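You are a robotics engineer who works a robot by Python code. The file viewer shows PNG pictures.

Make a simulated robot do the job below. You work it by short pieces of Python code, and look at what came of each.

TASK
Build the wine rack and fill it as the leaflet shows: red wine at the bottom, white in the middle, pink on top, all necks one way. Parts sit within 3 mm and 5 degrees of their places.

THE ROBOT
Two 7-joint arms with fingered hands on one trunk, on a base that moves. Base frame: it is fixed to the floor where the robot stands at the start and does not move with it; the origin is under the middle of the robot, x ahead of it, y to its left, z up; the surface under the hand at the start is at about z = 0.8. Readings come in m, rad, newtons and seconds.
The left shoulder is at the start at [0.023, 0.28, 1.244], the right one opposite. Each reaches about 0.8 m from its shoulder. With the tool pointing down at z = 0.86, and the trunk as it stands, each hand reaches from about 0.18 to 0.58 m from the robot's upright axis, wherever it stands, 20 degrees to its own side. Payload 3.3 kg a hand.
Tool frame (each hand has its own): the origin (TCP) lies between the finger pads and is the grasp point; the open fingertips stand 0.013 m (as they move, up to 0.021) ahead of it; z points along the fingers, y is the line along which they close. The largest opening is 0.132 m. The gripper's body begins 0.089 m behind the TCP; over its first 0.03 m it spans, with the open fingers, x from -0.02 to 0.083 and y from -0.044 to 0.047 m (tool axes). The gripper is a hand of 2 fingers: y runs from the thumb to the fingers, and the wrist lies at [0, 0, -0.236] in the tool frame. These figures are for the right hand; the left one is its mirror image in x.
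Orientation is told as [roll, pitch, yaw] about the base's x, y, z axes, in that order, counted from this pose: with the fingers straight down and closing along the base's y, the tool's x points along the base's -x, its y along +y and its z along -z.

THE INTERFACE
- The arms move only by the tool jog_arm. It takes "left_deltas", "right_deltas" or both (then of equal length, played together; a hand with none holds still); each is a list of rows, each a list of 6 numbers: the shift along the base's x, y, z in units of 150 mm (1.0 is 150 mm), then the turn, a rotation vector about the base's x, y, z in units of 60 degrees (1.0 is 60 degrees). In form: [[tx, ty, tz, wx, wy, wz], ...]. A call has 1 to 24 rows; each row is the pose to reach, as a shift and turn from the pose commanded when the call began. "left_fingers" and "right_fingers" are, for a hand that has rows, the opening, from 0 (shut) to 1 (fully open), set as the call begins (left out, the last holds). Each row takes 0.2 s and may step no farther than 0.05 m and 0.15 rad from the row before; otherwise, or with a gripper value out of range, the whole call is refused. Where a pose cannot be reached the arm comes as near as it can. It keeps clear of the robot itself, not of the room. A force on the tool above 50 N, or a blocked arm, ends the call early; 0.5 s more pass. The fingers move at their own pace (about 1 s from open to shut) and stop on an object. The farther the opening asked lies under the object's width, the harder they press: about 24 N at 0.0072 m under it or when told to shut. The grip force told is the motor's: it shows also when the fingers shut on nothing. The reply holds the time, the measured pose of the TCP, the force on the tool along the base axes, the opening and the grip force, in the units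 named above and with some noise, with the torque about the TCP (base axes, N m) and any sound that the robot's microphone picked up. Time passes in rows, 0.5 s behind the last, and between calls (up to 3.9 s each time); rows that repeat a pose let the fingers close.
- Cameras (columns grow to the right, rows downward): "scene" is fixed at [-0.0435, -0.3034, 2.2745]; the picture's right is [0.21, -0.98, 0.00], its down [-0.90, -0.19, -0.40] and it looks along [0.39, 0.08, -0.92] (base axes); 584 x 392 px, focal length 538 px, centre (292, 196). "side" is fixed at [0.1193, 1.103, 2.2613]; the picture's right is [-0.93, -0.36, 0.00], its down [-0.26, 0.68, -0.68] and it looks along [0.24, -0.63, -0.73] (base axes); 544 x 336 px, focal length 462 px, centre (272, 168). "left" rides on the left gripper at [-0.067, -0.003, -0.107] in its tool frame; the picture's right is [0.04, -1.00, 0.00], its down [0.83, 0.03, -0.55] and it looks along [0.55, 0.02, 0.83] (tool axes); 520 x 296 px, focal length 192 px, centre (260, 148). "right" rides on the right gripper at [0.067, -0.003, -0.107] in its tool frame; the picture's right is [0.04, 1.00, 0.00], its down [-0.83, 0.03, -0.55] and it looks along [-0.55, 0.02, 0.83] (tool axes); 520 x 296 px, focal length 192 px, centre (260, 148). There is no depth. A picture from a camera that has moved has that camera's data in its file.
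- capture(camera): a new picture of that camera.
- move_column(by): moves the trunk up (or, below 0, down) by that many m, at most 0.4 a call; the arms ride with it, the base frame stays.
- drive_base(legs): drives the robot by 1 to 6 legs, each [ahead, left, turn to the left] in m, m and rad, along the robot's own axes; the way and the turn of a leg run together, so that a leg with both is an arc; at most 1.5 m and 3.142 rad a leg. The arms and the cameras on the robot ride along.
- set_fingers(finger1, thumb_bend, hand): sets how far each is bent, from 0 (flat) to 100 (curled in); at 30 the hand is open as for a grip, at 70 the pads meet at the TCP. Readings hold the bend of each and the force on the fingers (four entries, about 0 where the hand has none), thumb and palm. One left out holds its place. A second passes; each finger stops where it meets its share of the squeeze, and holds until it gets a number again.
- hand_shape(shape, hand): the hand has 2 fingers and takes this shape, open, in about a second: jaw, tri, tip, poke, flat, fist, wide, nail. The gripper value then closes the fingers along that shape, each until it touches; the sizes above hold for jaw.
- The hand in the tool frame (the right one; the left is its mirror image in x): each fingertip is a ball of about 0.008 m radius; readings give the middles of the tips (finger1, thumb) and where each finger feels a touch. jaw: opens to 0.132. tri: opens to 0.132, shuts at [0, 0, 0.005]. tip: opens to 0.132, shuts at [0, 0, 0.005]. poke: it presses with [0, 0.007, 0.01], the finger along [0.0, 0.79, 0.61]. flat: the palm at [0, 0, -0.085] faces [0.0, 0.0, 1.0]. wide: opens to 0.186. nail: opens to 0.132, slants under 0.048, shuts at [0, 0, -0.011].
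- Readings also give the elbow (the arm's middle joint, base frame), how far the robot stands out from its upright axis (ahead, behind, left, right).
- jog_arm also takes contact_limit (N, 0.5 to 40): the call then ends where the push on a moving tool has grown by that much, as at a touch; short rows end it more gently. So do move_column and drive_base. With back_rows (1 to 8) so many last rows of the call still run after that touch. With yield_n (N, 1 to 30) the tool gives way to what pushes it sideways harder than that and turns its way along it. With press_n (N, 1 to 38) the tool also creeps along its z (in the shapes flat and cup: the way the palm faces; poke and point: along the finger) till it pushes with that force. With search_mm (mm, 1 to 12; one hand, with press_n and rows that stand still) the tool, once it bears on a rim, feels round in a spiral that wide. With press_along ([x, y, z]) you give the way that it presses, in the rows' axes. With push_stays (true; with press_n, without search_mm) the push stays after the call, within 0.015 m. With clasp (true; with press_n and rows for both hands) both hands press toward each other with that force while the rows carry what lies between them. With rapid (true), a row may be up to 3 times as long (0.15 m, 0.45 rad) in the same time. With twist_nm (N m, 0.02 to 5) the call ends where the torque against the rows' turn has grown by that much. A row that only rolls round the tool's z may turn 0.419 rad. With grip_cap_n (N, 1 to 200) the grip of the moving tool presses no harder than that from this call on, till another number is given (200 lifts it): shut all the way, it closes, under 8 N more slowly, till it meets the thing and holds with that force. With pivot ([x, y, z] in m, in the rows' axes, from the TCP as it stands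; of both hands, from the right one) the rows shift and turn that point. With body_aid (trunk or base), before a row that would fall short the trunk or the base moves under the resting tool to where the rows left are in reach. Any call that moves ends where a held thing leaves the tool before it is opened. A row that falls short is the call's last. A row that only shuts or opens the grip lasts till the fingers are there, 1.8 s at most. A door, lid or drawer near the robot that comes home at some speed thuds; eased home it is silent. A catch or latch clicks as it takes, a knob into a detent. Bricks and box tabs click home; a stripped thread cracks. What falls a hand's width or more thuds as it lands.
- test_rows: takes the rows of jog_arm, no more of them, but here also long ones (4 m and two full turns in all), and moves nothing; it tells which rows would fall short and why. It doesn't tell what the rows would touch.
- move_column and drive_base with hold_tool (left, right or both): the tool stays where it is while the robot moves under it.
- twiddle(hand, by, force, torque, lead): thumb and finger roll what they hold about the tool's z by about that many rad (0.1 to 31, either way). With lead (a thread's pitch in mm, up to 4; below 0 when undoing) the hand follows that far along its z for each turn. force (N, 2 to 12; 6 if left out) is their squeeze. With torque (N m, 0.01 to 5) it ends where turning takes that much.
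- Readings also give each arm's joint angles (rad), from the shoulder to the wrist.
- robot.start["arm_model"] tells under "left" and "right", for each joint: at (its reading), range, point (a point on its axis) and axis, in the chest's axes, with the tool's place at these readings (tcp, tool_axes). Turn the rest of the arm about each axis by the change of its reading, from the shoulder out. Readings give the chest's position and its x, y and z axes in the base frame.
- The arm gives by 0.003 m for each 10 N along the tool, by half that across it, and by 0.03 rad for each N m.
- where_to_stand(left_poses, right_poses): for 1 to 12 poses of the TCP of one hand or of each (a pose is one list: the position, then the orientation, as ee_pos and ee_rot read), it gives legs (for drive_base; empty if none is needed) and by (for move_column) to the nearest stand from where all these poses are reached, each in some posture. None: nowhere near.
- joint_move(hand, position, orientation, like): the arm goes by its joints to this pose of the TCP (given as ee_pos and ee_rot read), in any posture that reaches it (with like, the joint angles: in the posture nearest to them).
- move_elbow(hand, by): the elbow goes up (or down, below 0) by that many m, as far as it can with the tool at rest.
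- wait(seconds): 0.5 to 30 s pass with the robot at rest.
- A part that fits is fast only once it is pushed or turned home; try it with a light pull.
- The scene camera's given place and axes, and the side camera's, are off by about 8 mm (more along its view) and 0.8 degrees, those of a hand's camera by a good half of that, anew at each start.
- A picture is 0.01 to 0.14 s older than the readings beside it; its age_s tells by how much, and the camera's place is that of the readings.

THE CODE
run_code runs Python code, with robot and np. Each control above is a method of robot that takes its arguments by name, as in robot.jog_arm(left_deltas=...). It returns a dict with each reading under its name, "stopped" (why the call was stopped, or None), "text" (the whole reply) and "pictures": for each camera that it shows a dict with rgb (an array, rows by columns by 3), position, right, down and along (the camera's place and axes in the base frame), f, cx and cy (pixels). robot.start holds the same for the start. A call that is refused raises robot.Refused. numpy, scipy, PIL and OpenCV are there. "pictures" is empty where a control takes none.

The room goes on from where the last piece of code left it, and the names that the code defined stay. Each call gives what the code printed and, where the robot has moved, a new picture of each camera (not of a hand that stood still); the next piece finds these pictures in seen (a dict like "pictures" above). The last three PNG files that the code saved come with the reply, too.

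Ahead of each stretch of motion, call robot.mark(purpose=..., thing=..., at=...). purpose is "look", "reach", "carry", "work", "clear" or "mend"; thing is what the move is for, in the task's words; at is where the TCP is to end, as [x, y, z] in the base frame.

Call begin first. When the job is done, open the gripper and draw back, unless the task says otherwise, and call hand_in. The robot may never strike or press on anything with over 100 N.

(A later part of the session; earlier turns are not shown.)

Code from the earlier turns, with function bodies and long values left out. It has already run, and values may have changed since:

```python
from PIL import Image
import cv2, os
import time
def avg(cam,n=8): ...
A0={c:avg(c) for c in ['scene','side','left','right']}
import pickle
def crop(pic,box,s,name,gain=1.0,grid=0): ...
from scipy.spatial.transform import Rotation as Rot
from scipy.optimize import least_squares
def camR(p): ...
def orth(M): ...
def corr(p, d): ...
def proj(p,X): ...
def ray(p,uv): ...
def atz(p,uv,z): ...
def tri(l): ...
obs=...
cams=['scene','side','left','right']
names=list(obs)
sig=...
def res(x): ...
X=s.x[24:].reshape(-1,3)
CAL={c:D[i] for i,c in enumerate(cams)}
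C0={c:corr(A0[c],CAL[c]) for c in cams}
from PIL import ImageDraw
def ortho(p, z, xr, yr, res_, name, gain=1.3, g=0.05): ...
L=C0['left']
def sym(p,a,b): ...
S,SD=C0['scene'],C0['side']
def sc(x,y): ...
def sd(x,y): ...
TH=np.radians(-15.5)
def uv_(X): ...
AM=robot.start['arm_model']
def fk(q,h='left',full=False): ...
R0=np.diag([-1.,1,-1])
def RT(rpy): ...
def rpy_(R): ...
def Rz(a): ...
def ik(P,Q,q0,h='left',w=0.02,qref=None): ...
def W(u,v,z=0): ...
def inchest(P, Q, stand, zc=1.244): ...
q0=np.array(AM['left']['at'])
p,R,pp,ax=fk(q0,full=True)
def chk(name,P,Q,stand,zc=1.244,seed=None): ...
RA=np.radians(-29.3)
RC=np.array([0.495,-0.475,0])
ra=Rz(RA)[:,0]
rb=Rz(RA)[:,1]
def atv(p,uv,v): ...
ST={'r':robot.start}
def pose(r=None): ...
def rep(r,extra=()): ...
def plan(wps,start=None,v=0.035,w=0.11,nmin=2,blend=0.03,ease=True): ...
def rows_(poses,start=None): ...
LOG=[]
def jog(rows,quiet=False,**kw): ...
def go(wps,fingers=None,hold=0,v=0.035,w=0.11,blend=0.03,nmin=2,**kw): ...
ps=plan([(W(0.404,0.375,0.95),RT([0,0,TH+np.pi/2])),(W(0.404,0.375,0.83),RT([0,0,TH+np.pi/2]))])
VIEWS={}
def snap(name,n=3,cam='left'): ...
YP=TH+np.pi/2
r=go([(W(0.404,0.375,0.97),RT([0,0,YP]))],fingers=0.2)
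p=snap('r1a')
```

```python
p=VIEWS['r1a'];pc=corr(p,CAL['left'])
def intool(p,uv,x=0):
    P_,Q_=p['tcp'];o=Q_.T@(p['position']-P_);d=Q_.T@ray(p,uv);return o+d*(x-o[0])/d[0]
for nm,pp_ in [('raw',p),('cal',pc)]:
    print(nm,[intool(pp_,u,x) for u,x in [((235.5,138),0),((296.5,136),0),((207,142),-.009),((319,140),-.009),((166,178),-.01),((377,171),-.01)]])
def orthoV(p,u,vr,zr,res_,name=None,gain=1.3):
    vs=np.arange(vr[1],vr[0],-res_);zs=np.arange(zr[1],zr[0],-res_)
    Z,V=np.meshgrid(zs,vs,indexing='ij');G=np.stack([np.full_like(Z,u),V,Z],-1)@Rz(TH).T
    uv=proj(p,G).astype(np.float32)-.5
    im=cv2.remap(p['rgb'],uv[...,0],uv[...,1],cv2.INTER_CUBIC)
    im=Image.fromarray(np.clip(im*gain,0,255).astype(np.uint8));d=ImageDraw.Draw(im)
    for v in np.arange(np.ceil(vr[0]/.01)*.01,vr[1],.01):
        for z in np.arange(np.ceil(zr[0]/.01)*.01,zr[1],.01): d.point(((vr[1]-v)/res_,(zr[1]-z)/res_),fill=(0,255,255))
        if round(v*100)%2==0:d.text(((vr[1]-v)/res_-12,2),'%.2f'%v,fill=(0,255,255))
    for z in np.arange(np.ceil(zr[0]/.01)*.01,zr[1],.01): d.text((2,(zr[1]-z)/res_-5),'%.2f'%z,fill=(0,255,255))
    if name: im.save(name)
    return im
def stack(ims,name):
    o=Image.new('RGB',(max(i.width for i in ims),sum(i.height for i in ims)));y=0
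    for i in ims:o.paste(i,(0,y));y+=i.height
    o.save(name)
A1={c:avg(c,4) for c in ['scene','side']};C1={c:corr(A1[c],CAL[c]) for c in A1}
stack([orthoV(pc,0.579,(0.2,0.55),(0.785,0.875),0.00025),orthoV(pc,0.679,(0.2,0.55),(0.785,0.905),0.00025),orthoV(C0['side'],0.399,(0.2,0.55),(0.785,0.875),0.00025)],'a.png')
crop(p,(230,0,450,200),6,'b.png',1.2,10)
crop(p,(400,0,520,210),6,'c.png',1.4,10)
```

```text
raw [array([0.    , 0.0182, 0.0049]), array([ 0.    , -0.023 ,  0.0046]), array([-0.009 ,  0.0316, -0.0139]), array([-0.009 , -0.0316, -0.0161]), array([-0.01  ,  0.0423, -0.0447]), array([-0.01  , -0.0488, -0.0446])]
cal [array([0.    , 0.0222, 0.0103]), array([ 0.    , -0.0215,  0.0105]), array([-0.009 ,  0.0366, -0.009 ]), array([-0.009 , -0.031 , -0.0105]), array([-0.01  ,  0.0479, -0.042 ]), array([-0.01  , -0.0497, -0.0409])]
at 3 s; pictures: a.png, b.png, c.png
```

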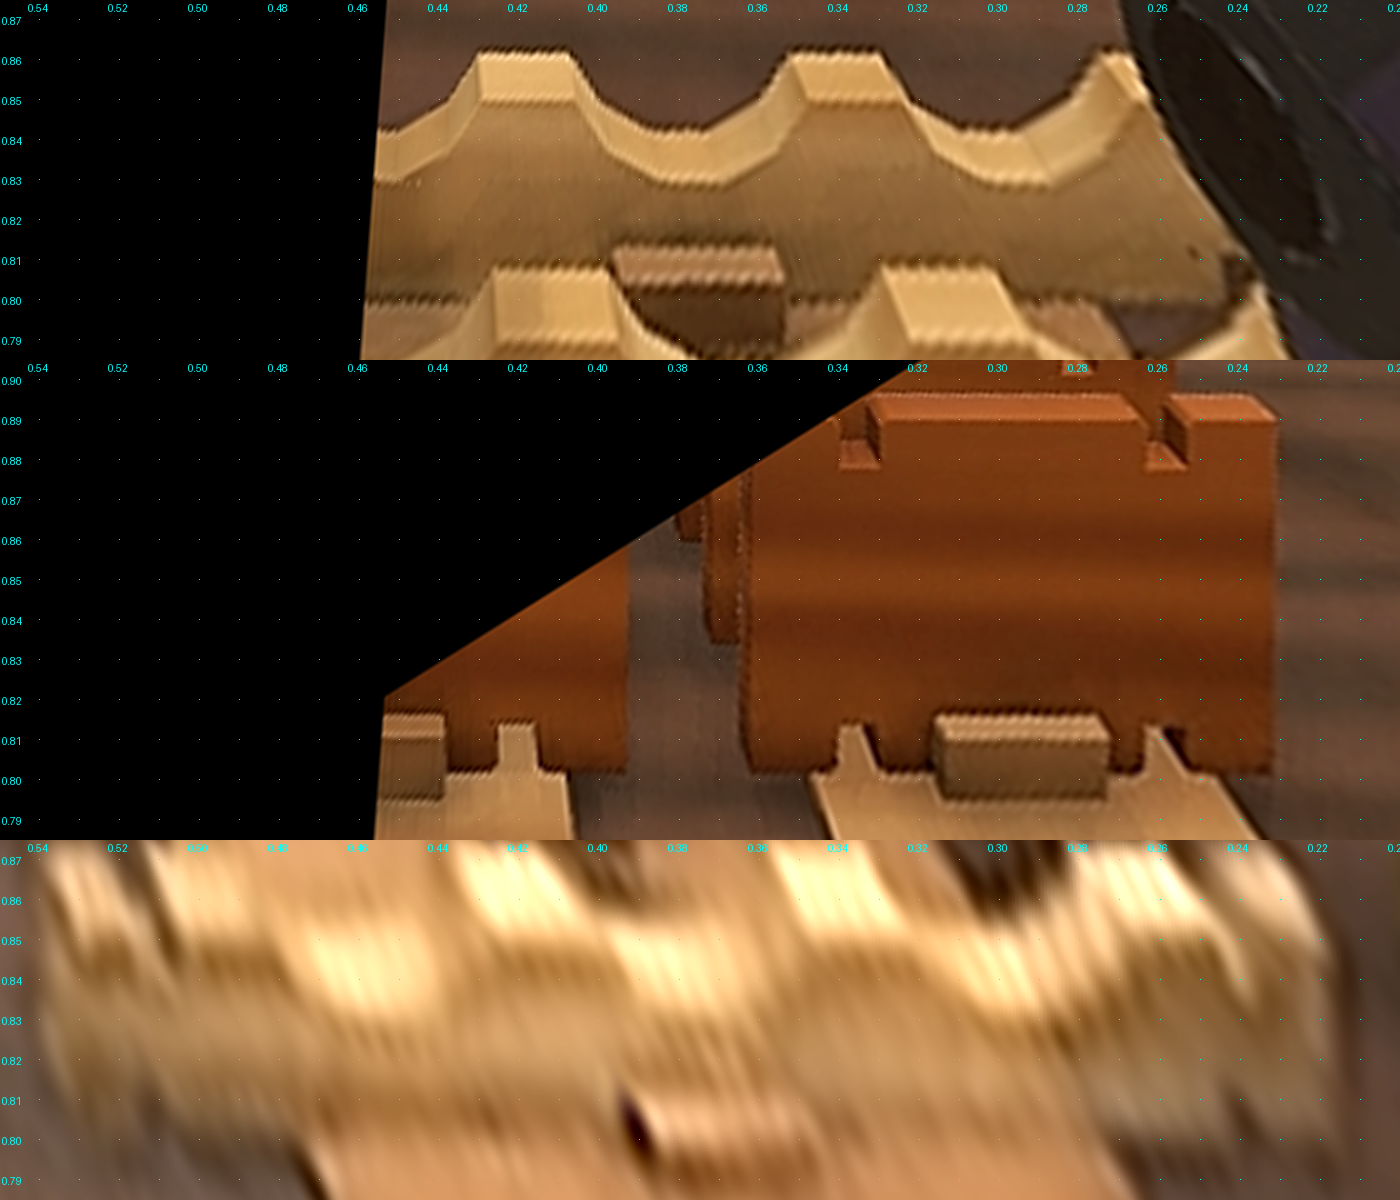

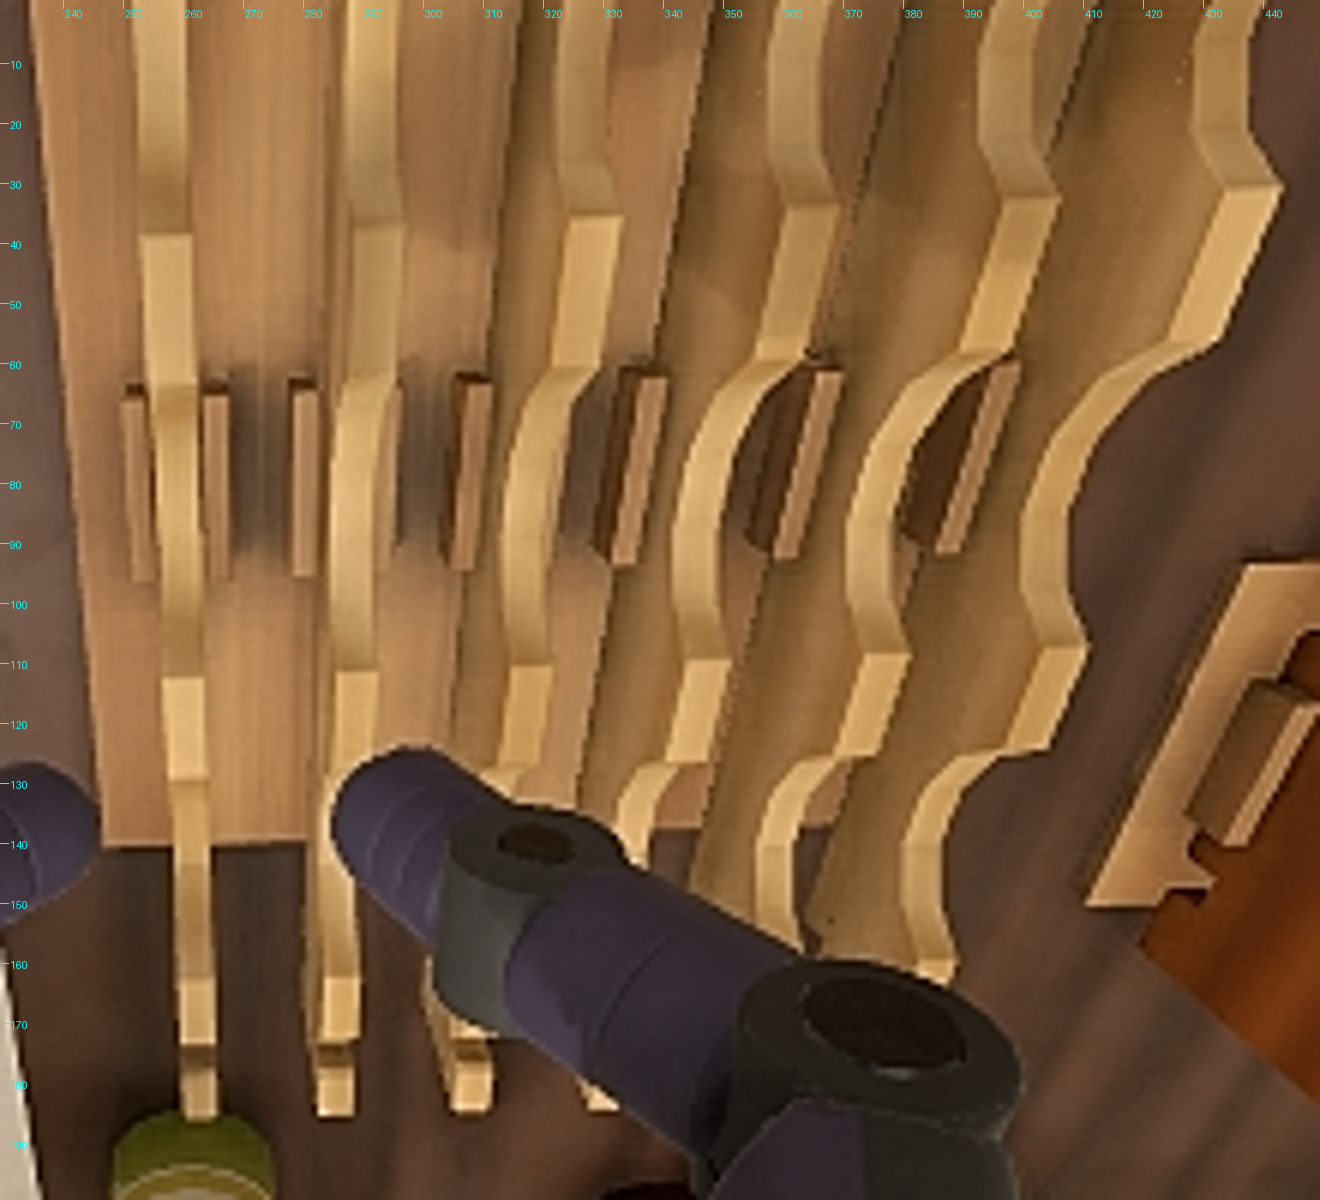

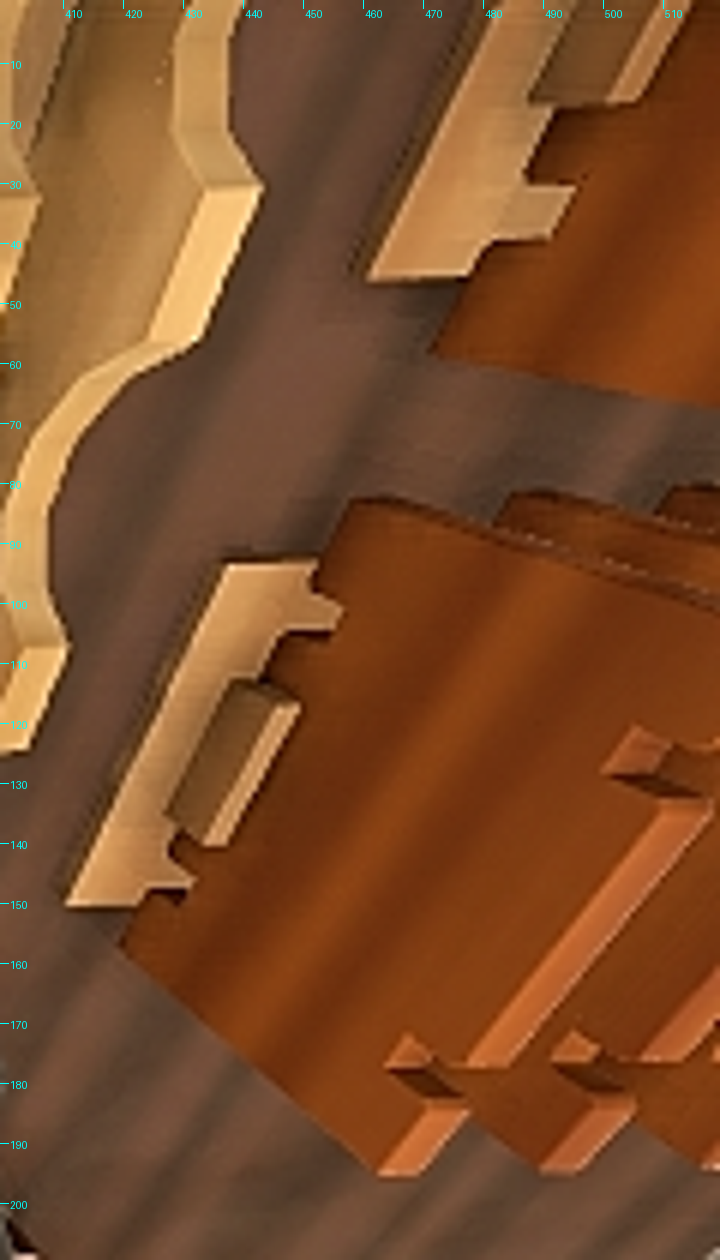

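```python
src=r'''
from scipy.ndimage import map_coordinates
def prism(prof,t):
    """prof (n,2) ccw in (s,z); local axes: x=s, y=thickness, z"""
    prof=np.asarray(prof,float);n=len(prof)
    V=np.r_[np.c_[prof[:,0],np.full(n,-t/2),prof[:,1]],np.c_[prof[:,0],np.full(n,t/2),prof[:,1]]]
    return V
def topo(n):
    F=[list(range(n)),list(range(2*n-1,n-1,-1))]+[[i,n+i,n+(i+1)%n,(i+1)%n] for i in range(n)]
    E=[]
    for i in range(n):
        j=(i+1)%n;E+=[(i,j,0,2+i),(n+i,n+j,1,2+i),(i,n+i,2+(i-1)%n,2+i)]
    return F,E
def rail_prof(g):
    L,H,c,w,d=g['rL']/2,g['rH'],g['rN']/2,g['rW']/2,g['nD'];a=g['cA'];z0=H-g['cD']
    b=[(-L,0),(-c-w,0),(-c-w,d),(-c+w,d),(-c+w,0),(c-w,0),(c-w,d),(c+w,d),(c+w,0),(L,0),(L,H),(c+w,H),(c+w,H-d),(c-w,H-d),(c-w,H)]
    for m in (g['cP'],0,-g['cP']):
        b+=[(m+g['cT'],H),(m+.732*a,z0+.268*a),(m+.268*a,z0),(m-.268*a,z0),(m-.732*a,z0+.268*a),(m-g['cT'],H)]
    return b+[(-c+w,H),(-c+w,H-d),(-c-w,H-d),(-c-w,H),(-L,H)]
def side_prof(g,foot=False):
    L,H,c,w,d=g['sL']/2,g['fH'] if foot else g['sH'],g['sN']/2,g['sW']/2,g['nD']
    b=[(-L,0),(L,0)] if foot else [(-L,0),(-c-w,0),(-c-w,d),(-c+w,d),(-c+w,0),(c-w,0),(c-w,d),(c+w,d),(c+w,0),(L,0)]
    return b+[(L,H),(c+w,H),(c+w,H-d),(c-w,H-d),(c-w,H),(-c+w,H),(-c+w,H-d),(-c-w,H-d),(-c-w,H),(-L,H)]
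def boxV(l,t,h): return prism([(-l/2,0),(l/2,0),(l/2,h),(-l/2,h)],t)
def railV(g): return prism(rail_prof(g),g['rT'])
def sideV(g,foot=False): return prism(side_prof(g,foot),g['sT'])
def place(V,o,R): return V@R.T+o
SS=3
def render(p,objs):
    H,Wd=p['rgb'].shape[:2];ID=np.full((H*SS,Wd*SS),-1,np.int32);Z=np.zeros((H*SS,Wd*SS),np.float32)
    R=camR(p);f=p['f']*SS;cx=p['cx']*SS;cy=p['cy']*SS
    for k,V in enumerate(objs):
        C=(V-p['position'])@R;F,E=topo(len(V)//2)
        for j,fc in enumerate(F):
            Q=C[fc];n=np.cross(Q,np.roll(Q,-1,0)).sum(0);dd=n@Q[0]
            if dd>=0: continue
            if Q[:,2].min()<0.015:
                out=[]
                for a,b in zip(Q,np.roll(Q,-1,0)):
                    if a[2]>=.015: out.append(a)
                    if (a[2]>=.015)!=(b[2]>=.015): out.append(a+(b-a)*(.015-a[2])/(b[2]-a[2]))
                if len(out)<3: continue
                Q=np.array(out)
            uv=np.c_[cx+f*Q[:,0]/Q[:,2],cy+f*Q[:,1]/Q[:,2]]-.5
            x0,y0=np.maximum(np.floor(uv.min(0)).astype(int),0);x1,y1=np.minimum(np.ceil(uv.max(0)).astype(int)+1,[Wd*SS,H*SS])
            if x1<=x0 or y1<=y0: continue
            m=np.zeros((y1-y0,x1-x0),np.uint8);cv2.fillPoly(m,[np.round((uv-[x0,y0])*16).astype(np.int32)],1,shift=4)
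            iz=((np.arange(x0,x1)[None]+.5-cx)/f*n[0]+(np.arange(y0,y1)[:,None]+.5-cy)/f*n[1]+n[2])/dd
            ok=(m>0)&(iz>Z[y0:y1,x0:x1]);Z[y0:y1,x0:x1][ok]=iz[ok];ID[y0:y1,x0:x1][ok]=k*1000+j
    return ID,Z
def fmask(p):
    if 'mask' in p: return p['mask']
    m=np.zeros(p['rgb'].shape[:2],np.uint8)
    if p['f']<300:
        a=cv2.GaussianBlur(p['rgb'].astype(np.float32),(0,0),1.0)
        m=((a[...,2]>a[...,0]*0.83)&(a.max(2)<105)).astype(np.uint8)
        m=cv2.morphologyEx(m,cv2.MORPH_OPEN,np.ones((5,5),np.uint8));m=cv2.morphologyEx(m,cv2.MORPH_CLOSE,np.ones((9,9),np.uint8));m=cv2.dilate(m,np.ones((7,7),np.uint8))
    for poly in p.get('polys',[]): cv2.fillPoly(m,[np.array(poly,np.int32)],1)
    return m
def samples(p,objs,use=None,gap=1.6,step=1.5,endgap=1.0):
    ID,Z=render(p,objs);H,Wd=p['rgb'].shape[:2];M=fmask(p);out=[]
    for k,V in enumerate(objs):
        if use is not None and k not in use: continue
        F,E=topo(len(V)//2);dep=(V-p['position'])@p['along']
        for (i,j,fa,fb) in E:
            if max(dep[i],dep[j])<.03: continue
            t=np.linspace(0,1,400);X=V[i]+t[:,None]*(V[j]-V[i]);ok=(dep[i]+t*(dep[j]-dep[i]))>.03
            t=t[ok];uv=proj(p,X[ok])
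            if len(t)<2: continue
            s=np.r_[0,np.cumsum(np.linalg.norm(np.diff(uv,axis=0),axis=1))]
            if s[-1]<2*endgap+.3: continue
            n=min(400,max(1,int((s[-1]-2*endgap)/step)));ss=endgap+(np.arange(n)+.5)/n*(s[-1]-2*endgap)
            tt=np.interp(ss,s,t);X=V[i]+tt[:,None]*(V[j]-V[i]);u=proj(p,X);d=(uv[-1]-uv[0])/np.linalg.norm(uv[-1]-uv[0]);nr=np.array([-d[1],d[0]])
            ok=(u[:,0]>4)&(u[:,0]<Wd-4)&(u[:,1]>4)&(u[:,1]<H-4)
            if not ok.any(): continue
            u=u[ok];tt=tt[ok];X=X[ok]
            g=lambda o:ID[((u[:,1]+nr[1]*o)*SS).astype(int),((u[:,0]+nr[0]*o)*SS).astype(int)]
            a,b=g(-.6),g(.6);A_,B_=k*1000+fa,k*1000+fb
            ok=(a!=b)&((a==A_)|(a==B_)|(b==A_)|(b==B_))&(g(-gap)==a)&(g(gap)==b)&(M[u[:,1].astype(int),u[:,0].astype(int)]==0)
            iz=np.maximum(*[Z[((u[:,1]+nr[1]*o)*SS).astype(int),((u[:,0]+nr[0]*o)*SS).astype(int)] for o in (-.6,.6)])
            ok&=1/np.maximum(iz,1e-6)>((X-p['position'])@p['along'])*0.94
            for q in np.where(ok)[0]: out.append((k,i,j,tt[q],u[q,0],u[q,1],nr[0],nr[1]))
    return np.array(out).reshape(-1,8)
def edges(p,Sm,rng=2.0,thr=5):
    if len(Sm)==0: return Sm,np.zeros(0),np.zeros(0)
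    a=p['rgb'].astype(np.float32);o=np.arange(-rng-1,rng+1.01,.125);u=Sm[:,4:6];n=Sm[:,6:8];tn=np.c_[n[:,1],-n[:,0]]
    pr=0
    for k in (-.6,0,.6):
        G=u[:,None]+n[:,None]*o[None,:,None]+tn[:,None]*k-.5
        pr=pr+cv2.remap(a,G[...,0].astype(np.float32),G[...,1].astype(np.float32),cv2.INTER_CUBIC)/3
    gr=np.linalg.norm(pr[:,12:]-pr[:,:-12],axis=2);oo=o[6:-6]
    sc_=gr*np.exp(-.5*(oo/(rng*0.9))**2);k=sc_.argmax(1);I=np.arange(len(k))
    for _ in range(12):
        k=np.clip(k,1,len(oo)-2);k=k+np.where(gr[I,k+1]>gr[I,k],1,np.where(gr[I,k-1]>gr[I,k],-1,0))
    ok=(k>0)&(k<len(oo)-1);k=np.clip(k,1,len(oo)-2)
    y0,y1,y2=gr[I,k-1],gr[I,k],gr[I,k+1];off=oo[k]+.125*np.clip(.5*(y0-y2)/np.minimum(y0-2*y1+y2,-1e-6),-1,1)
    ok&=y1>thr*1.7
    return Sm[ok],off[ok],np.clip(y1[ok]/40,.25,1)
def fit(par,free,views,model,prior=None,rngs=(4,2.5,1.5,1.2),extra=None,verbose=True,sig=0.35):
    """views: {name: picture}; model(par,name)->(camera,objs,use)"""
    par=dict(par);prior=prior or {};x0=np.array([par[k] for k in free]);ref=np.array([prior.get(k,(par[k],1))[0] for k in free]);sg=np.array([prior.get(k,(0,0.05))[1] for k in free])
    for rng in rngs:
        data={}
        for nm in views:
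            c,objs,use=model(par,nm);Sm,off,w=edges(c,samples(c,objs,use,gap=min(max(1.4,rng*.6),2.2)),rng)
            if len(Sm)==0: continue
            base=np.r_[0,np.cumsum([len(V) for V in objs])][Sm[:,0].astype(int)]
            key=Sm[:,0]*1e6+Sm[:,1]*1e3+Sm[:,2];_,inv,cnt=np.unique(key,return_inverse=True,return_counts=True)
            w=w*np.minimum(1,np.sqrt(12/cnt[inv]))
            data[nm]=(base+Sm[:,1].astype(int),base+Sm[:,2].astype(int),Sm[:,3:4],Sm[:,4:6]+Sm[:,6:8]*off[:,None],Sm[:,6:8],w,Sm[:,0])
        cs=max(0.35,rng*.25)
        def resid(x):
            q=dict(par);q.update(zip(free,x));r={}
            for nm,(i,j,t,tg,n,w,_) in data.items():
                c,objs,use=model(q,nm);V=np.concatenate(objs);r[nm]=((proj(c,V[i]*(1-t)+V[j]*t)-tg)*n).sum(1)
            return r,(np.array(extra(q)) if extra else np.zeros(0))
        x=np.array([par[k] for k in free]);w0=np.concatenate([d[5] for d in data.values()])
        for it in range(2):
            r,e=resid(x);r0=np.concatenate(list(r.values()));J=[];Je=[]
            for k in range(len(x)):
                x2=x.copy();x2[k]+=1e-6;r2,e2=resid(x2);J.append((np.concatenate(list(r2.values()))-r0)/1e-6);Je.append((e2-e)/1e-6)
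            J=np.array(J).T;Je=np.array(Je).T;dx=np.zeros(len(x))
            for _ in range(12):
                rr=r0+J@dx;w=w0/sig/np.sqrt(1+(rr/cs)**2)
                A_=np.r_[J*w[:,None],np.diag(1/sg),Je];b=np.r_[r0*w,(x-ref)/sg,e];dx=-np.linalg.lstsq(A_,b,rcond=None)[0]
            x=x+dx
        par.update(zip(free,x))
    r,e=resid(x);cov=np.linalg.inv(A_.T@A_);sd_=dict(zip(free,np.sqrt(np.diag(cov))))
    if verbose: print({k:(len(v),round(float(np.median(abs(v))),2)) for k,v in r.items()})
    fit.data=data;fit.r=r;fit.cov=cov
    return par,sd_
def overlay(p,objs,box,s,name,gain=1.2,use=None):
    Sm=samples(p,objs,use,gap=.6,step=.8,endgap=.1);crop(p,box,s,name,gain,20);im=Image.open(name);d=ImageDraw.Draw(im)
    for r in Sm:
        x,y=(r[4]-box[0])*s,(r[5]-box[1])*s;d.point((x,y),fill=(0,255,255));d.point((x+1,y),fill=(0,255,255))
    im.save(name);return im
def show(par,sd_,keys=None,k=1000):
    print('  '.join('%s=%.2f(%.2f)'%(n,par[n]*k,sd_[n]*k) for n in (keys or sd_) if n in sd_))
'''
open('fitlib.py','w').write(src);exec(src)
G=dict(rL=.316,rH=.048,rN=.274,rW=.011,nD=.012,cA=.029,cD=.02,cP=.078,cT=.0268,rT=.0095,sL=.13,sH=.088,sN=.076,sW=.011,sT=.0095,fH=.03,
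  hz=.802,th=TH,ru=.404,rv=.375,rp=.036,su=.684,sp=.036,sAv=.458,sBv=.296,bx=.495,by=-.475,bz=.816,ba=RA,bL=.33,bW=.17,bT=.016,bo=0,bo2=0)
for c in cams:
    for i in range(6): G[f'{c}{i}']=CAL[c][i]
VIEWS['S0']=A0['scene'];VIEWS['D0']=A0['side'];VIEWS['R0']=A0['right'];VIEWS['S1']=A1['scene'];VIEWS['D1']=A1['side']
def camof(n): return {'S':'scene','D':'side','R':'right'}.get(n[0],'left')
def cam(g,n):
    c=camof(n);p=corr(VIEWS[n],np.array([g[f'{c}{i}'] for i in range(6)]))
    if n+'_0' in g: p=corr(p,np.array([g[f'{n}_{i}'] for i in range(6)]))
    return p
def stock(g,rails=range(6),sides=range(6)):
    R=Rz(g['th']+np.pi/2);Wg=lambda u,v,z:Rz(g['th'])@[u,v,z];rv=railV(g);sv=sideV(g)
    o=[place(rv,Wg(g['ru']+i*g['rp'],g['rv'],g['hz']),R) for i in rails]
    o+=[place(sv,Wg(g['su']+(i%3)*g['sp'],g['sAv' if i<3 else 'sBv'],g['hz']),R) for i in sides]
    return o
def rack(g):
    R=Rz(g['ba']);o=np.array([g['bx'],g['by'],g['bz']]);fv=sideV(g,True)
    return [place(fv,o+R@[0,s*g['rN']/2,0],R) for s in (1,-1)]+[place(boxV(g['bW'],g['bL'],g['bT']),o+R@[g['bo'],g['bo2'],-g['bT']],R)]
overlay(cam(G,'r1a'),stock(G),(230,0,520,210),5,'a.png')
overlay(cam(G,'R0'),rack(G),(70,75,235,200),7,'b.png')
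overlay(cam(G,'D1'),rack(G),(270,90,370,165),10,'c.png')
```

```text
at 3 s; pictures: a.png, b.png, c.png
```

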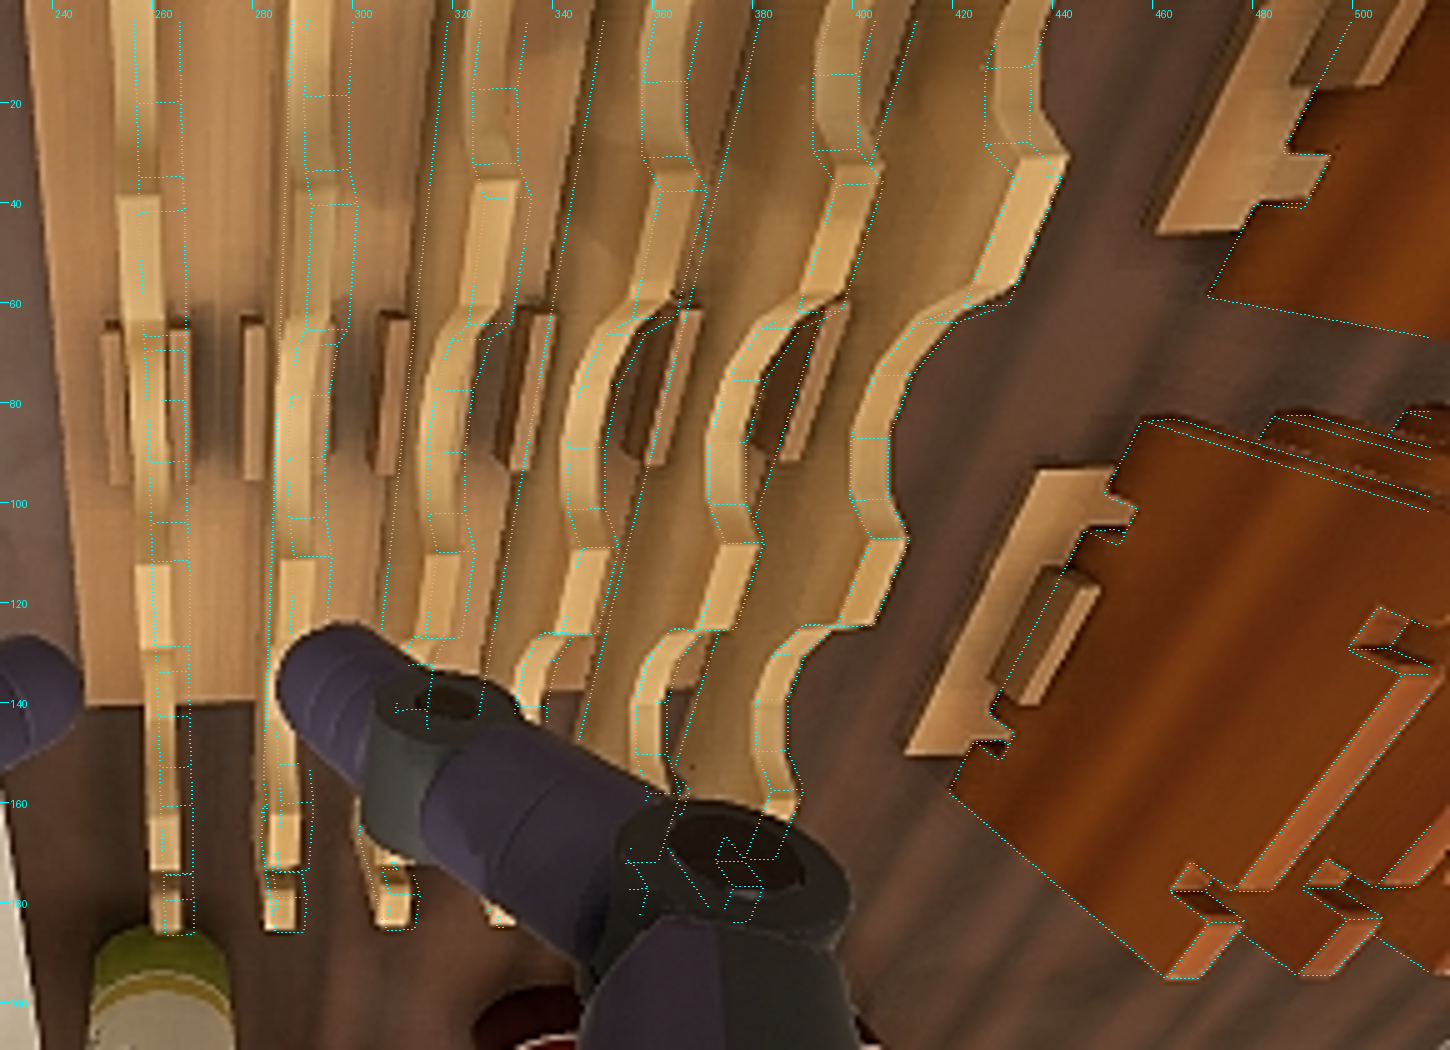

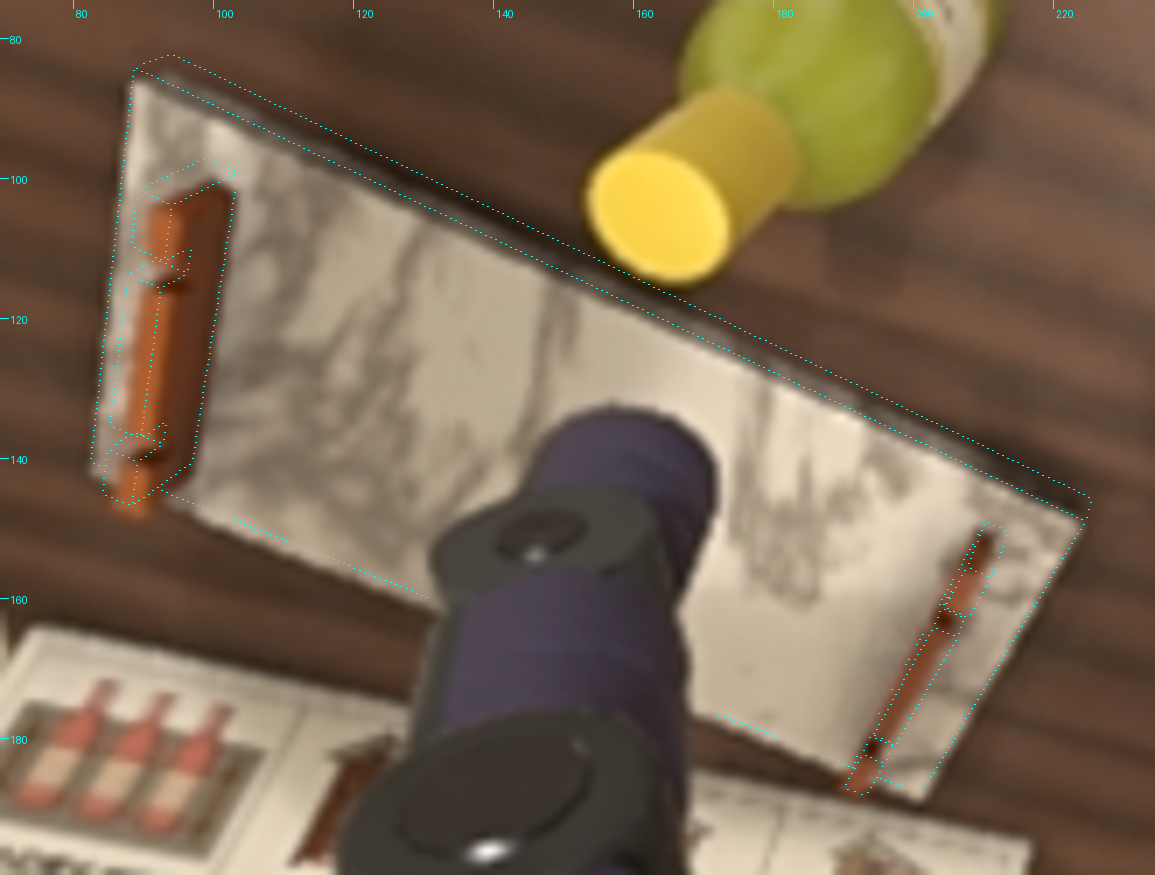

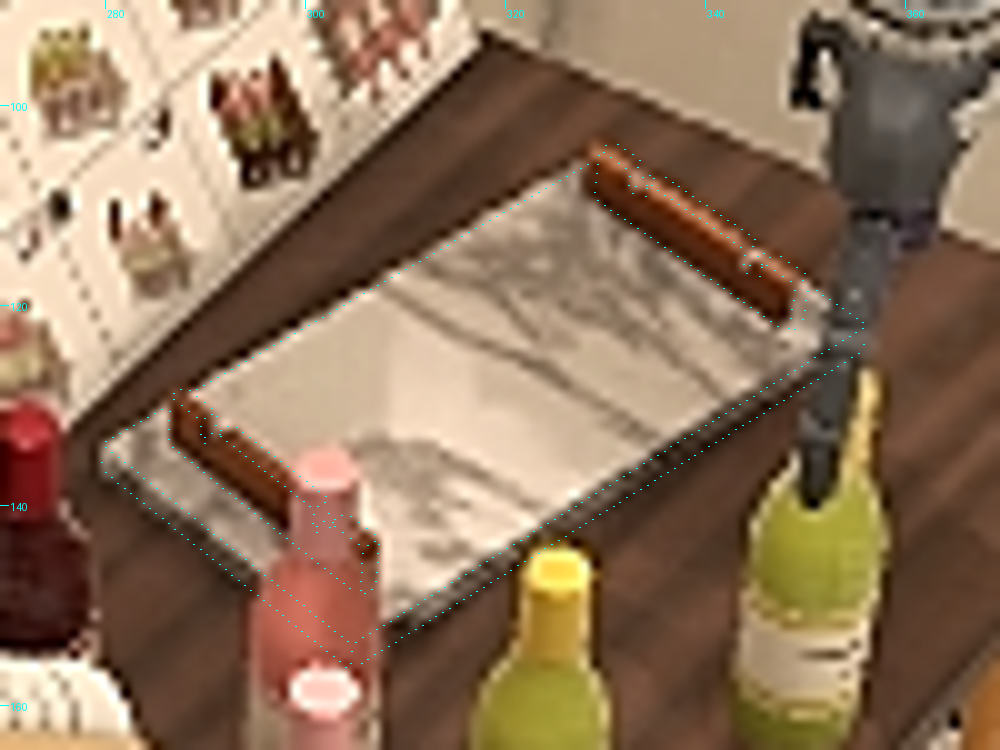

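```python
VIEWS['S0']['polys']=[[(0,120),(100,100),(156,110),(165,160),(187,182),(180,188),(115,176),(0,200)],[(235,200),(330,226),(400,238),(415,290),(380,340),(235,300)],[(186,205),(220,205),(220,250),(186,250)]]
VIEWS['S1']['polys']=[[(0,120),(80,100),(112,100),(140,150),(138,185),(105,192),(80,160),(0,200)],[(235,200),(330,226),(400,238),(415,290),(380,340),(235,300)],[(186,205),(220,205),(220,250),(186,250)]]
VIEWS['D0']['polys']=[[(240,100),(400,100),(400,200),(265,203)]]
VIEWS['D1']['polys']=[[(293,132),(310,132),(310,170),(293,170)],[(316,142),(332,142),(332,170),(316,170)],[(342,100),(370,100),(370,170),(342,170)],[(235,150),(350,150),(350,240),(240,235)]]
G.update(ru=.401,rp=.0365,rN=.268,bx=.498,by=-.476,bz=.813,bT=.012,bW=.166)
capobs={n:obs[n] for n in names}
for i,n in enumerate(names):
    for k in range(3): G[f'{n}{"xyz"[k]}']=X[i,k]
VN={'scene':'S0','side':'D0','left':'L0','right':'R0'}
def extra0(g):
    r=[];C={c:cam(g,VN[c]) for c in cams}
    for n in names:
        P_=np.array([g[n+'x'],g[n+'y'],g['capz'] if n in names[:9] else g[n+'z']])
        for c,uv in obs[n].items(): r+=list((proj(C[c],P_)-uv)/(1.0 if (n,c) in [('W1','right'),('W3','scene')] else 0.4))
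    c=cam(g,'r1a');P_,Q_=c['tcp']
    r+=list((proj(c,P_+Q_@[0,.021,.0053])-(235.5,138))/1.5)+list((proj(c,P_+Q_@[0,-.0218,.0053])-(296.5,136))/1.5)
    return r
G['capz']=.993
def model0(g,n):
    c=cam(g,n)
    if n in('r1a','L0','D0'): return c,stock(g),None
    if n in('D1','R0'): return c,rack(g),None
    return c,stock(g)+rack(g),None
PRI={f'{c}{i}':(0,sig[c][i]) for c in cams for i in range(6)}
camk=list(PRI)
ptk=[n+k for n in names for k in ('xy' if n in names[:9] else 'xyz')]+['capz']
posek=['hz','th','ru','rv','rp','su','sp','sAv','sBv','bx','by','bz','ba']
dimk=['rL','rH','rN','rW','nD','cA','cD','cP','cT','rT','sL','sH','sN','sW','sT','fH','bL','bW','bT','bo','bo2']
PRI.update({k:(G[k],.004) for k in dimk})
t=time.time()
G,sd_=fit(G,camk+ptk+posek+dimk,['r1a','L0','D0','D1','R0','S0','S1'],model0,PRI,extra=extra0,rngs=(3,2.5,2,1.5,1.2))
print(time.time()-t);show(G,sd_,camk);show(G,sd_,posek+['capz']);show(G,sd_,dimk);print(np.round(extra0(G),1))
overlay(cam(G,'r1a'),stock(G),(230,0,520,210),5,'a.png')
overlay(cam(G,'L0'),stock(G),(85,0,305,85),6,'b.png')
overlay(cam(G,'R0'),rack(G),(70,75,235,200),7,'c.png')
```

```text
{'r1a': (2083, 0.18), 'L0': (656, 0.15), 'D0': (783, 0.14), 'D1': (89, 0.08), 'R0': (427, 0.16), 'S0': (1115, 0.13), 'S1': (1286, 0.13)}
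13.532127141952515
scene0=4.03(2.21)  scene1=1.83(1.94)  scene2=19.85(2.57)  scene3=5.90(1.05)  scene4=2.94(1.42)  scene5=-4.47(2.20)  side0=5.49(2.75)  side1=-2.35(2.64)  side2=11.01(2.81)  side3=5.10(1.39)  side4=-2.56(1.81)  side5=4.84(2.06)  left0=-2.34(0.41)  left1=-0.32(0.67)  left2=-2.02(1.07)  left3=-3.83(0.53)  left4=-4.93(1.40)  left5=-6.39(2.01)  right0=1.58(1.09)  right1=-3.40(1.41)  right2=-7.72(1.33)  right3=12.10(1.72)  right4=-8.10(2.08)  right5=2.02(2.18)
hz=806.61(1.28)  th=-270.78(2.37)  ru=398.87(0.78)  rv=374.87(0.77)  rp=35.77(0.06)  su=677.11(0.99)  sp=35.78(0.08)  sAv=454.19(0.82)  sBv=295.50(0.77)  bx=493.95(1.66)  by=-470.61(1.22)  bz=819.51(1.55)  ba=-497.93(2.53)  capz=994.81(1.28)
rL=308.21(0.55)  rH=49.97(0.19)  rN=268.04(0.49)  rW=10.34(0.24)  nD=12.13(0.09)  cA=27.48(0.17)  cD=20.05(0.09)  cP=79.50(0.15)  cT=28.25(0.07)  rT=8.90(0.03)  sL=128.92(0.25)  sH=87.23(0.19)  sN=75.39(0.17)  sW=9.78(0.11)  sT=9.04(0.07)  fH=26.97(0.34)  bL=327.23(0.64)  bW=168.33(0.43)  bT=14.58(0.59)  bo=-0.69(0.30)  bo2=0.25(0.14)
[-0.   0.2  0.1  0.8  0.6  0.1  0.1  0.4  0.3  0.7  0.1 -0.3  0.1  0.6  0.2  0.7  0.7  0.   0.5 -0.6 -0.4  0.2  0.  -0.3 -0.2 -0.1  0.1  0.6  0.3  0.1 -0.4
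 -0.9 -0.4  0.4 -0.3 -0.5 -0.3 -0.2 -1.9  1.3 -0.1  0.4 -0.3  0.6  0.8 -0.3  0.6  0.2  0.1 -0.6  0.  -0.1 -0.   0.1  0.   0.1  0.1  0.9  0.2  0.8 -0.1  0.3
 -0.3 -0.3 -0.1  0.2 -0.4 -0.3  0.1  0.2 -0.1  2.  -0.6  0.8 -0.5 -0.4 -0.6 -0.3 -0.   0.1 -0.2 -0.1  0.5 -0.3  1.4 -0.2]
at 3 s; pictures: a.png, b.png, c.png
```

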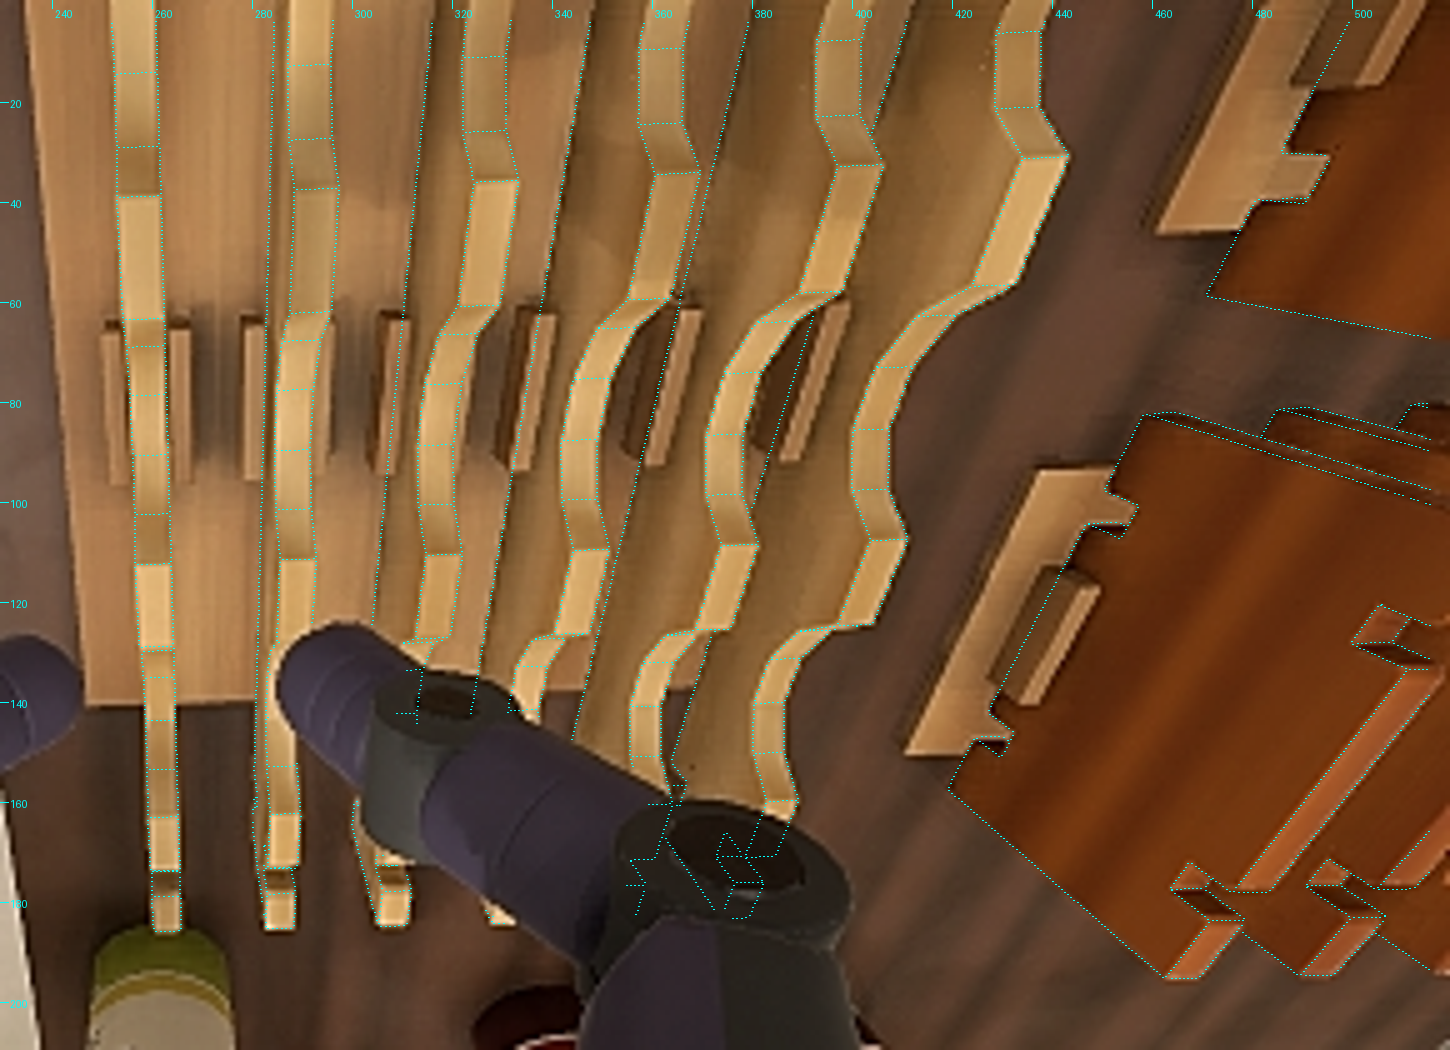

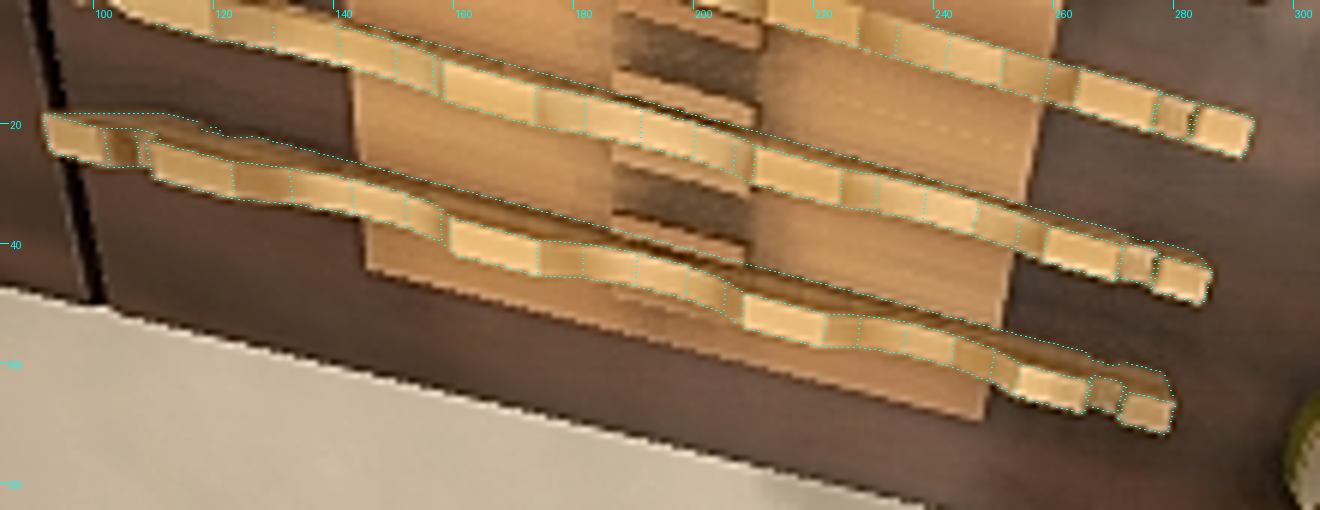

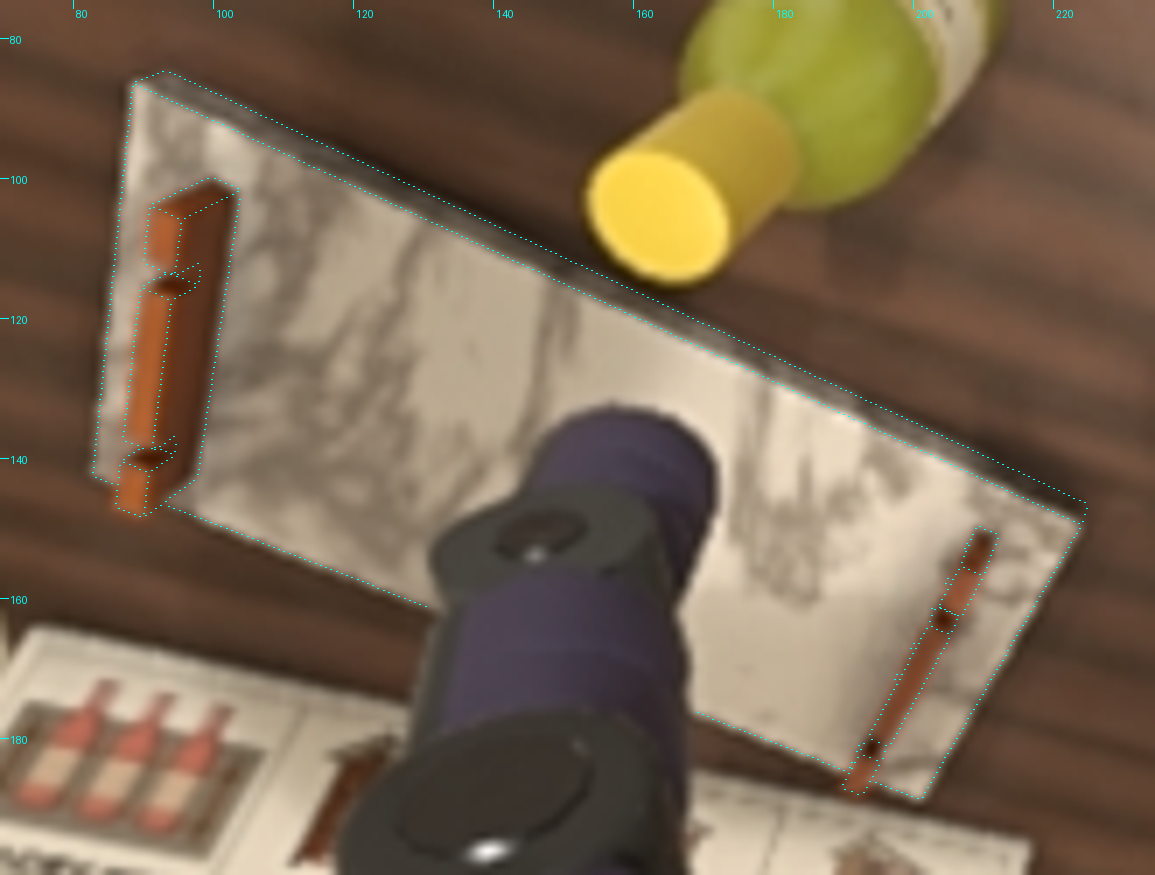

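```python
def Wg(u,v,z): return Rz(G['th'])@[u,v,z]
r=go([(Wg(G['ru'],G['rv'],0.868),RT([0,0,G['th']+np.pi/2]))],fingers=0.125)
print(r['left_fingertips'],r['left_bend'])
p=snap('r1b')
def model0(g,n):
    c=cam(g,n)
    if n in('r1a','r1b','L0','D0'): return c,stock(g),None
    if n in('D1','R0'): return c,rack(g),None
    return c,stock(g)+rack(g),None
def addview(n,st=.0003,sr=.001):
    ks=[f'{n}_{i}' for i in range(6)]
    for i,k in enumerate(ks): G[k]=0.;PRI[k]=(0,st if i<3 else sr)
    return ks
vk=addview('r1a')+addview('r1b')+addview('L0')
G,sd_=fit(G,camk+ptk+posek+dimk+vk,['r1a','r1b','L0','D0','D1','R0','S0','S1'],model0,PRI,extra=extra0,rngs=(3,2,1.5,1.2))
show(G,sd_,camk);show(G,sd_,posek+['capz']);show(G,sd_,dimk);show(G,sd_,vk)
overlay(cam(G,'r1b'),stock(G),(160,0,520,296),4,'a.png')
print(uv_(pose()[0]))
```

```text
t 5.5 stop None pos [0.4822 0.2553 0.8693] rot [ 0.   0.1 74.5] F [0.0, 0.6, 0.0] T [0.0, -0.04, -0.01] w 0.0166 grip 0.1 q [ 1.67  0.3  -2.13  1.13 -1.1   0.29 -0.97] base [-0.0022, 0.0011, 0.001] chz 1.2434
  >> left joints allow a turn about the tool's z of: [2.269, -4.189]
[[0.0002, 0.0151, 0.0049], [-0.0006, -0.0164, 0.005]] [66.0, 65.0]
{'r1a': (2084, 0.17), 'r1b': (2162, 0.19), 'L0': (660, 0.14), 'D0': (794, 0.14), 'D1': (89, 0.08), 'R0': (426, 0.15), 'S0': (1123, 0.13), 'S1': (1292, 0.12)}
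scene0=5.94(2.21)  scene1=2.28(1.92)  scene2=12.90(2.65)  scene3=6.68(1.01)  scene4=2.72(1.41)  scene5=-4.04(2.20)  side0=3.98(2.75)  side1=-2.08(2.60)  side2=2.55(2.91)  side3=5.98(1.37)  side4=-2.06(1.80)  side5=5.54(2.05)  left0=-2.79(0.50)  left1=-0.11(0.70)  left2=-4.22(1.22)  left3=-4.29(0.71)  left4=-4.26(1.46)  left5=-4.95(2.05)  right0=0.23(1.16)  right1=-2.76(1.47)  right2=-10.07(1.43)  right3=12.02(1.73)  right4=-8.59(2.08)  right5=2.14(2.19)
hz=806.86(1.33)  th=-271.35(2.38)  ru=399.32(0.87)  rv=376.05(0.89)  rp=35.94(0.06)  su=678.85(1.03)  sp=35.95(0.08)  sAv=455.78(0.93)  sBv=296.28(0.88)  bx=494.14(1.71)  by=-473.19(1.24)  bz=820.42(1.56)  ba=-498.11(2.53)  capz=995.99(1.34)
rL=309.82(0.53)  rH=49.87(0.12)  rN=269.02(0.47)  rW=10.45(0.18)  nD=12.14(0.08)  cA=28.02(0.09)  cD=19.98(0.05)  cP=79.97(0.14)  cT=28.33(0.05)  rT=9.06(0.02)  sL=129.55(0.25)  sH=87.55(0.17)  sN=75.81(0.17)  sW=9.82(0.10)  sT=9.08(0.07)  fH=27.07(0.35)  bL=328.48(0.63)  bW=169.06(0.42)  bT=14.43(0.59)  bo=-0.68(0.30)  bo2=0.27(0.14)
r1a_0=0.80(0.22)  r1a_1=-0.74(0.22)  r1a_2=0.50(0.21)  r1a_3=0.44(0.72)  r1a_4=0.01(0.68)  r1a_5=0.01(0.63)  r1b_0=-0.75(0.22)  r1b_1=0.62(0.23)  r1b_2=-0.15(0.23)  r1b_3=-0.80(0.70)  r1b_4=-0.18(0.67)  r1b_5=0.59(0.62)  L0_0=-0.07(0.29)  L0_1=0.12(0.28)  L0_2=-0.38(0.27)  L0_3=0.19(0.87)  L0_4=0.00(0.80)  L0_5=-0.79(0.68)
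[0.3964 0.3749 0.8693]
at 6 s; pictures: scene, left, side, a.png
```

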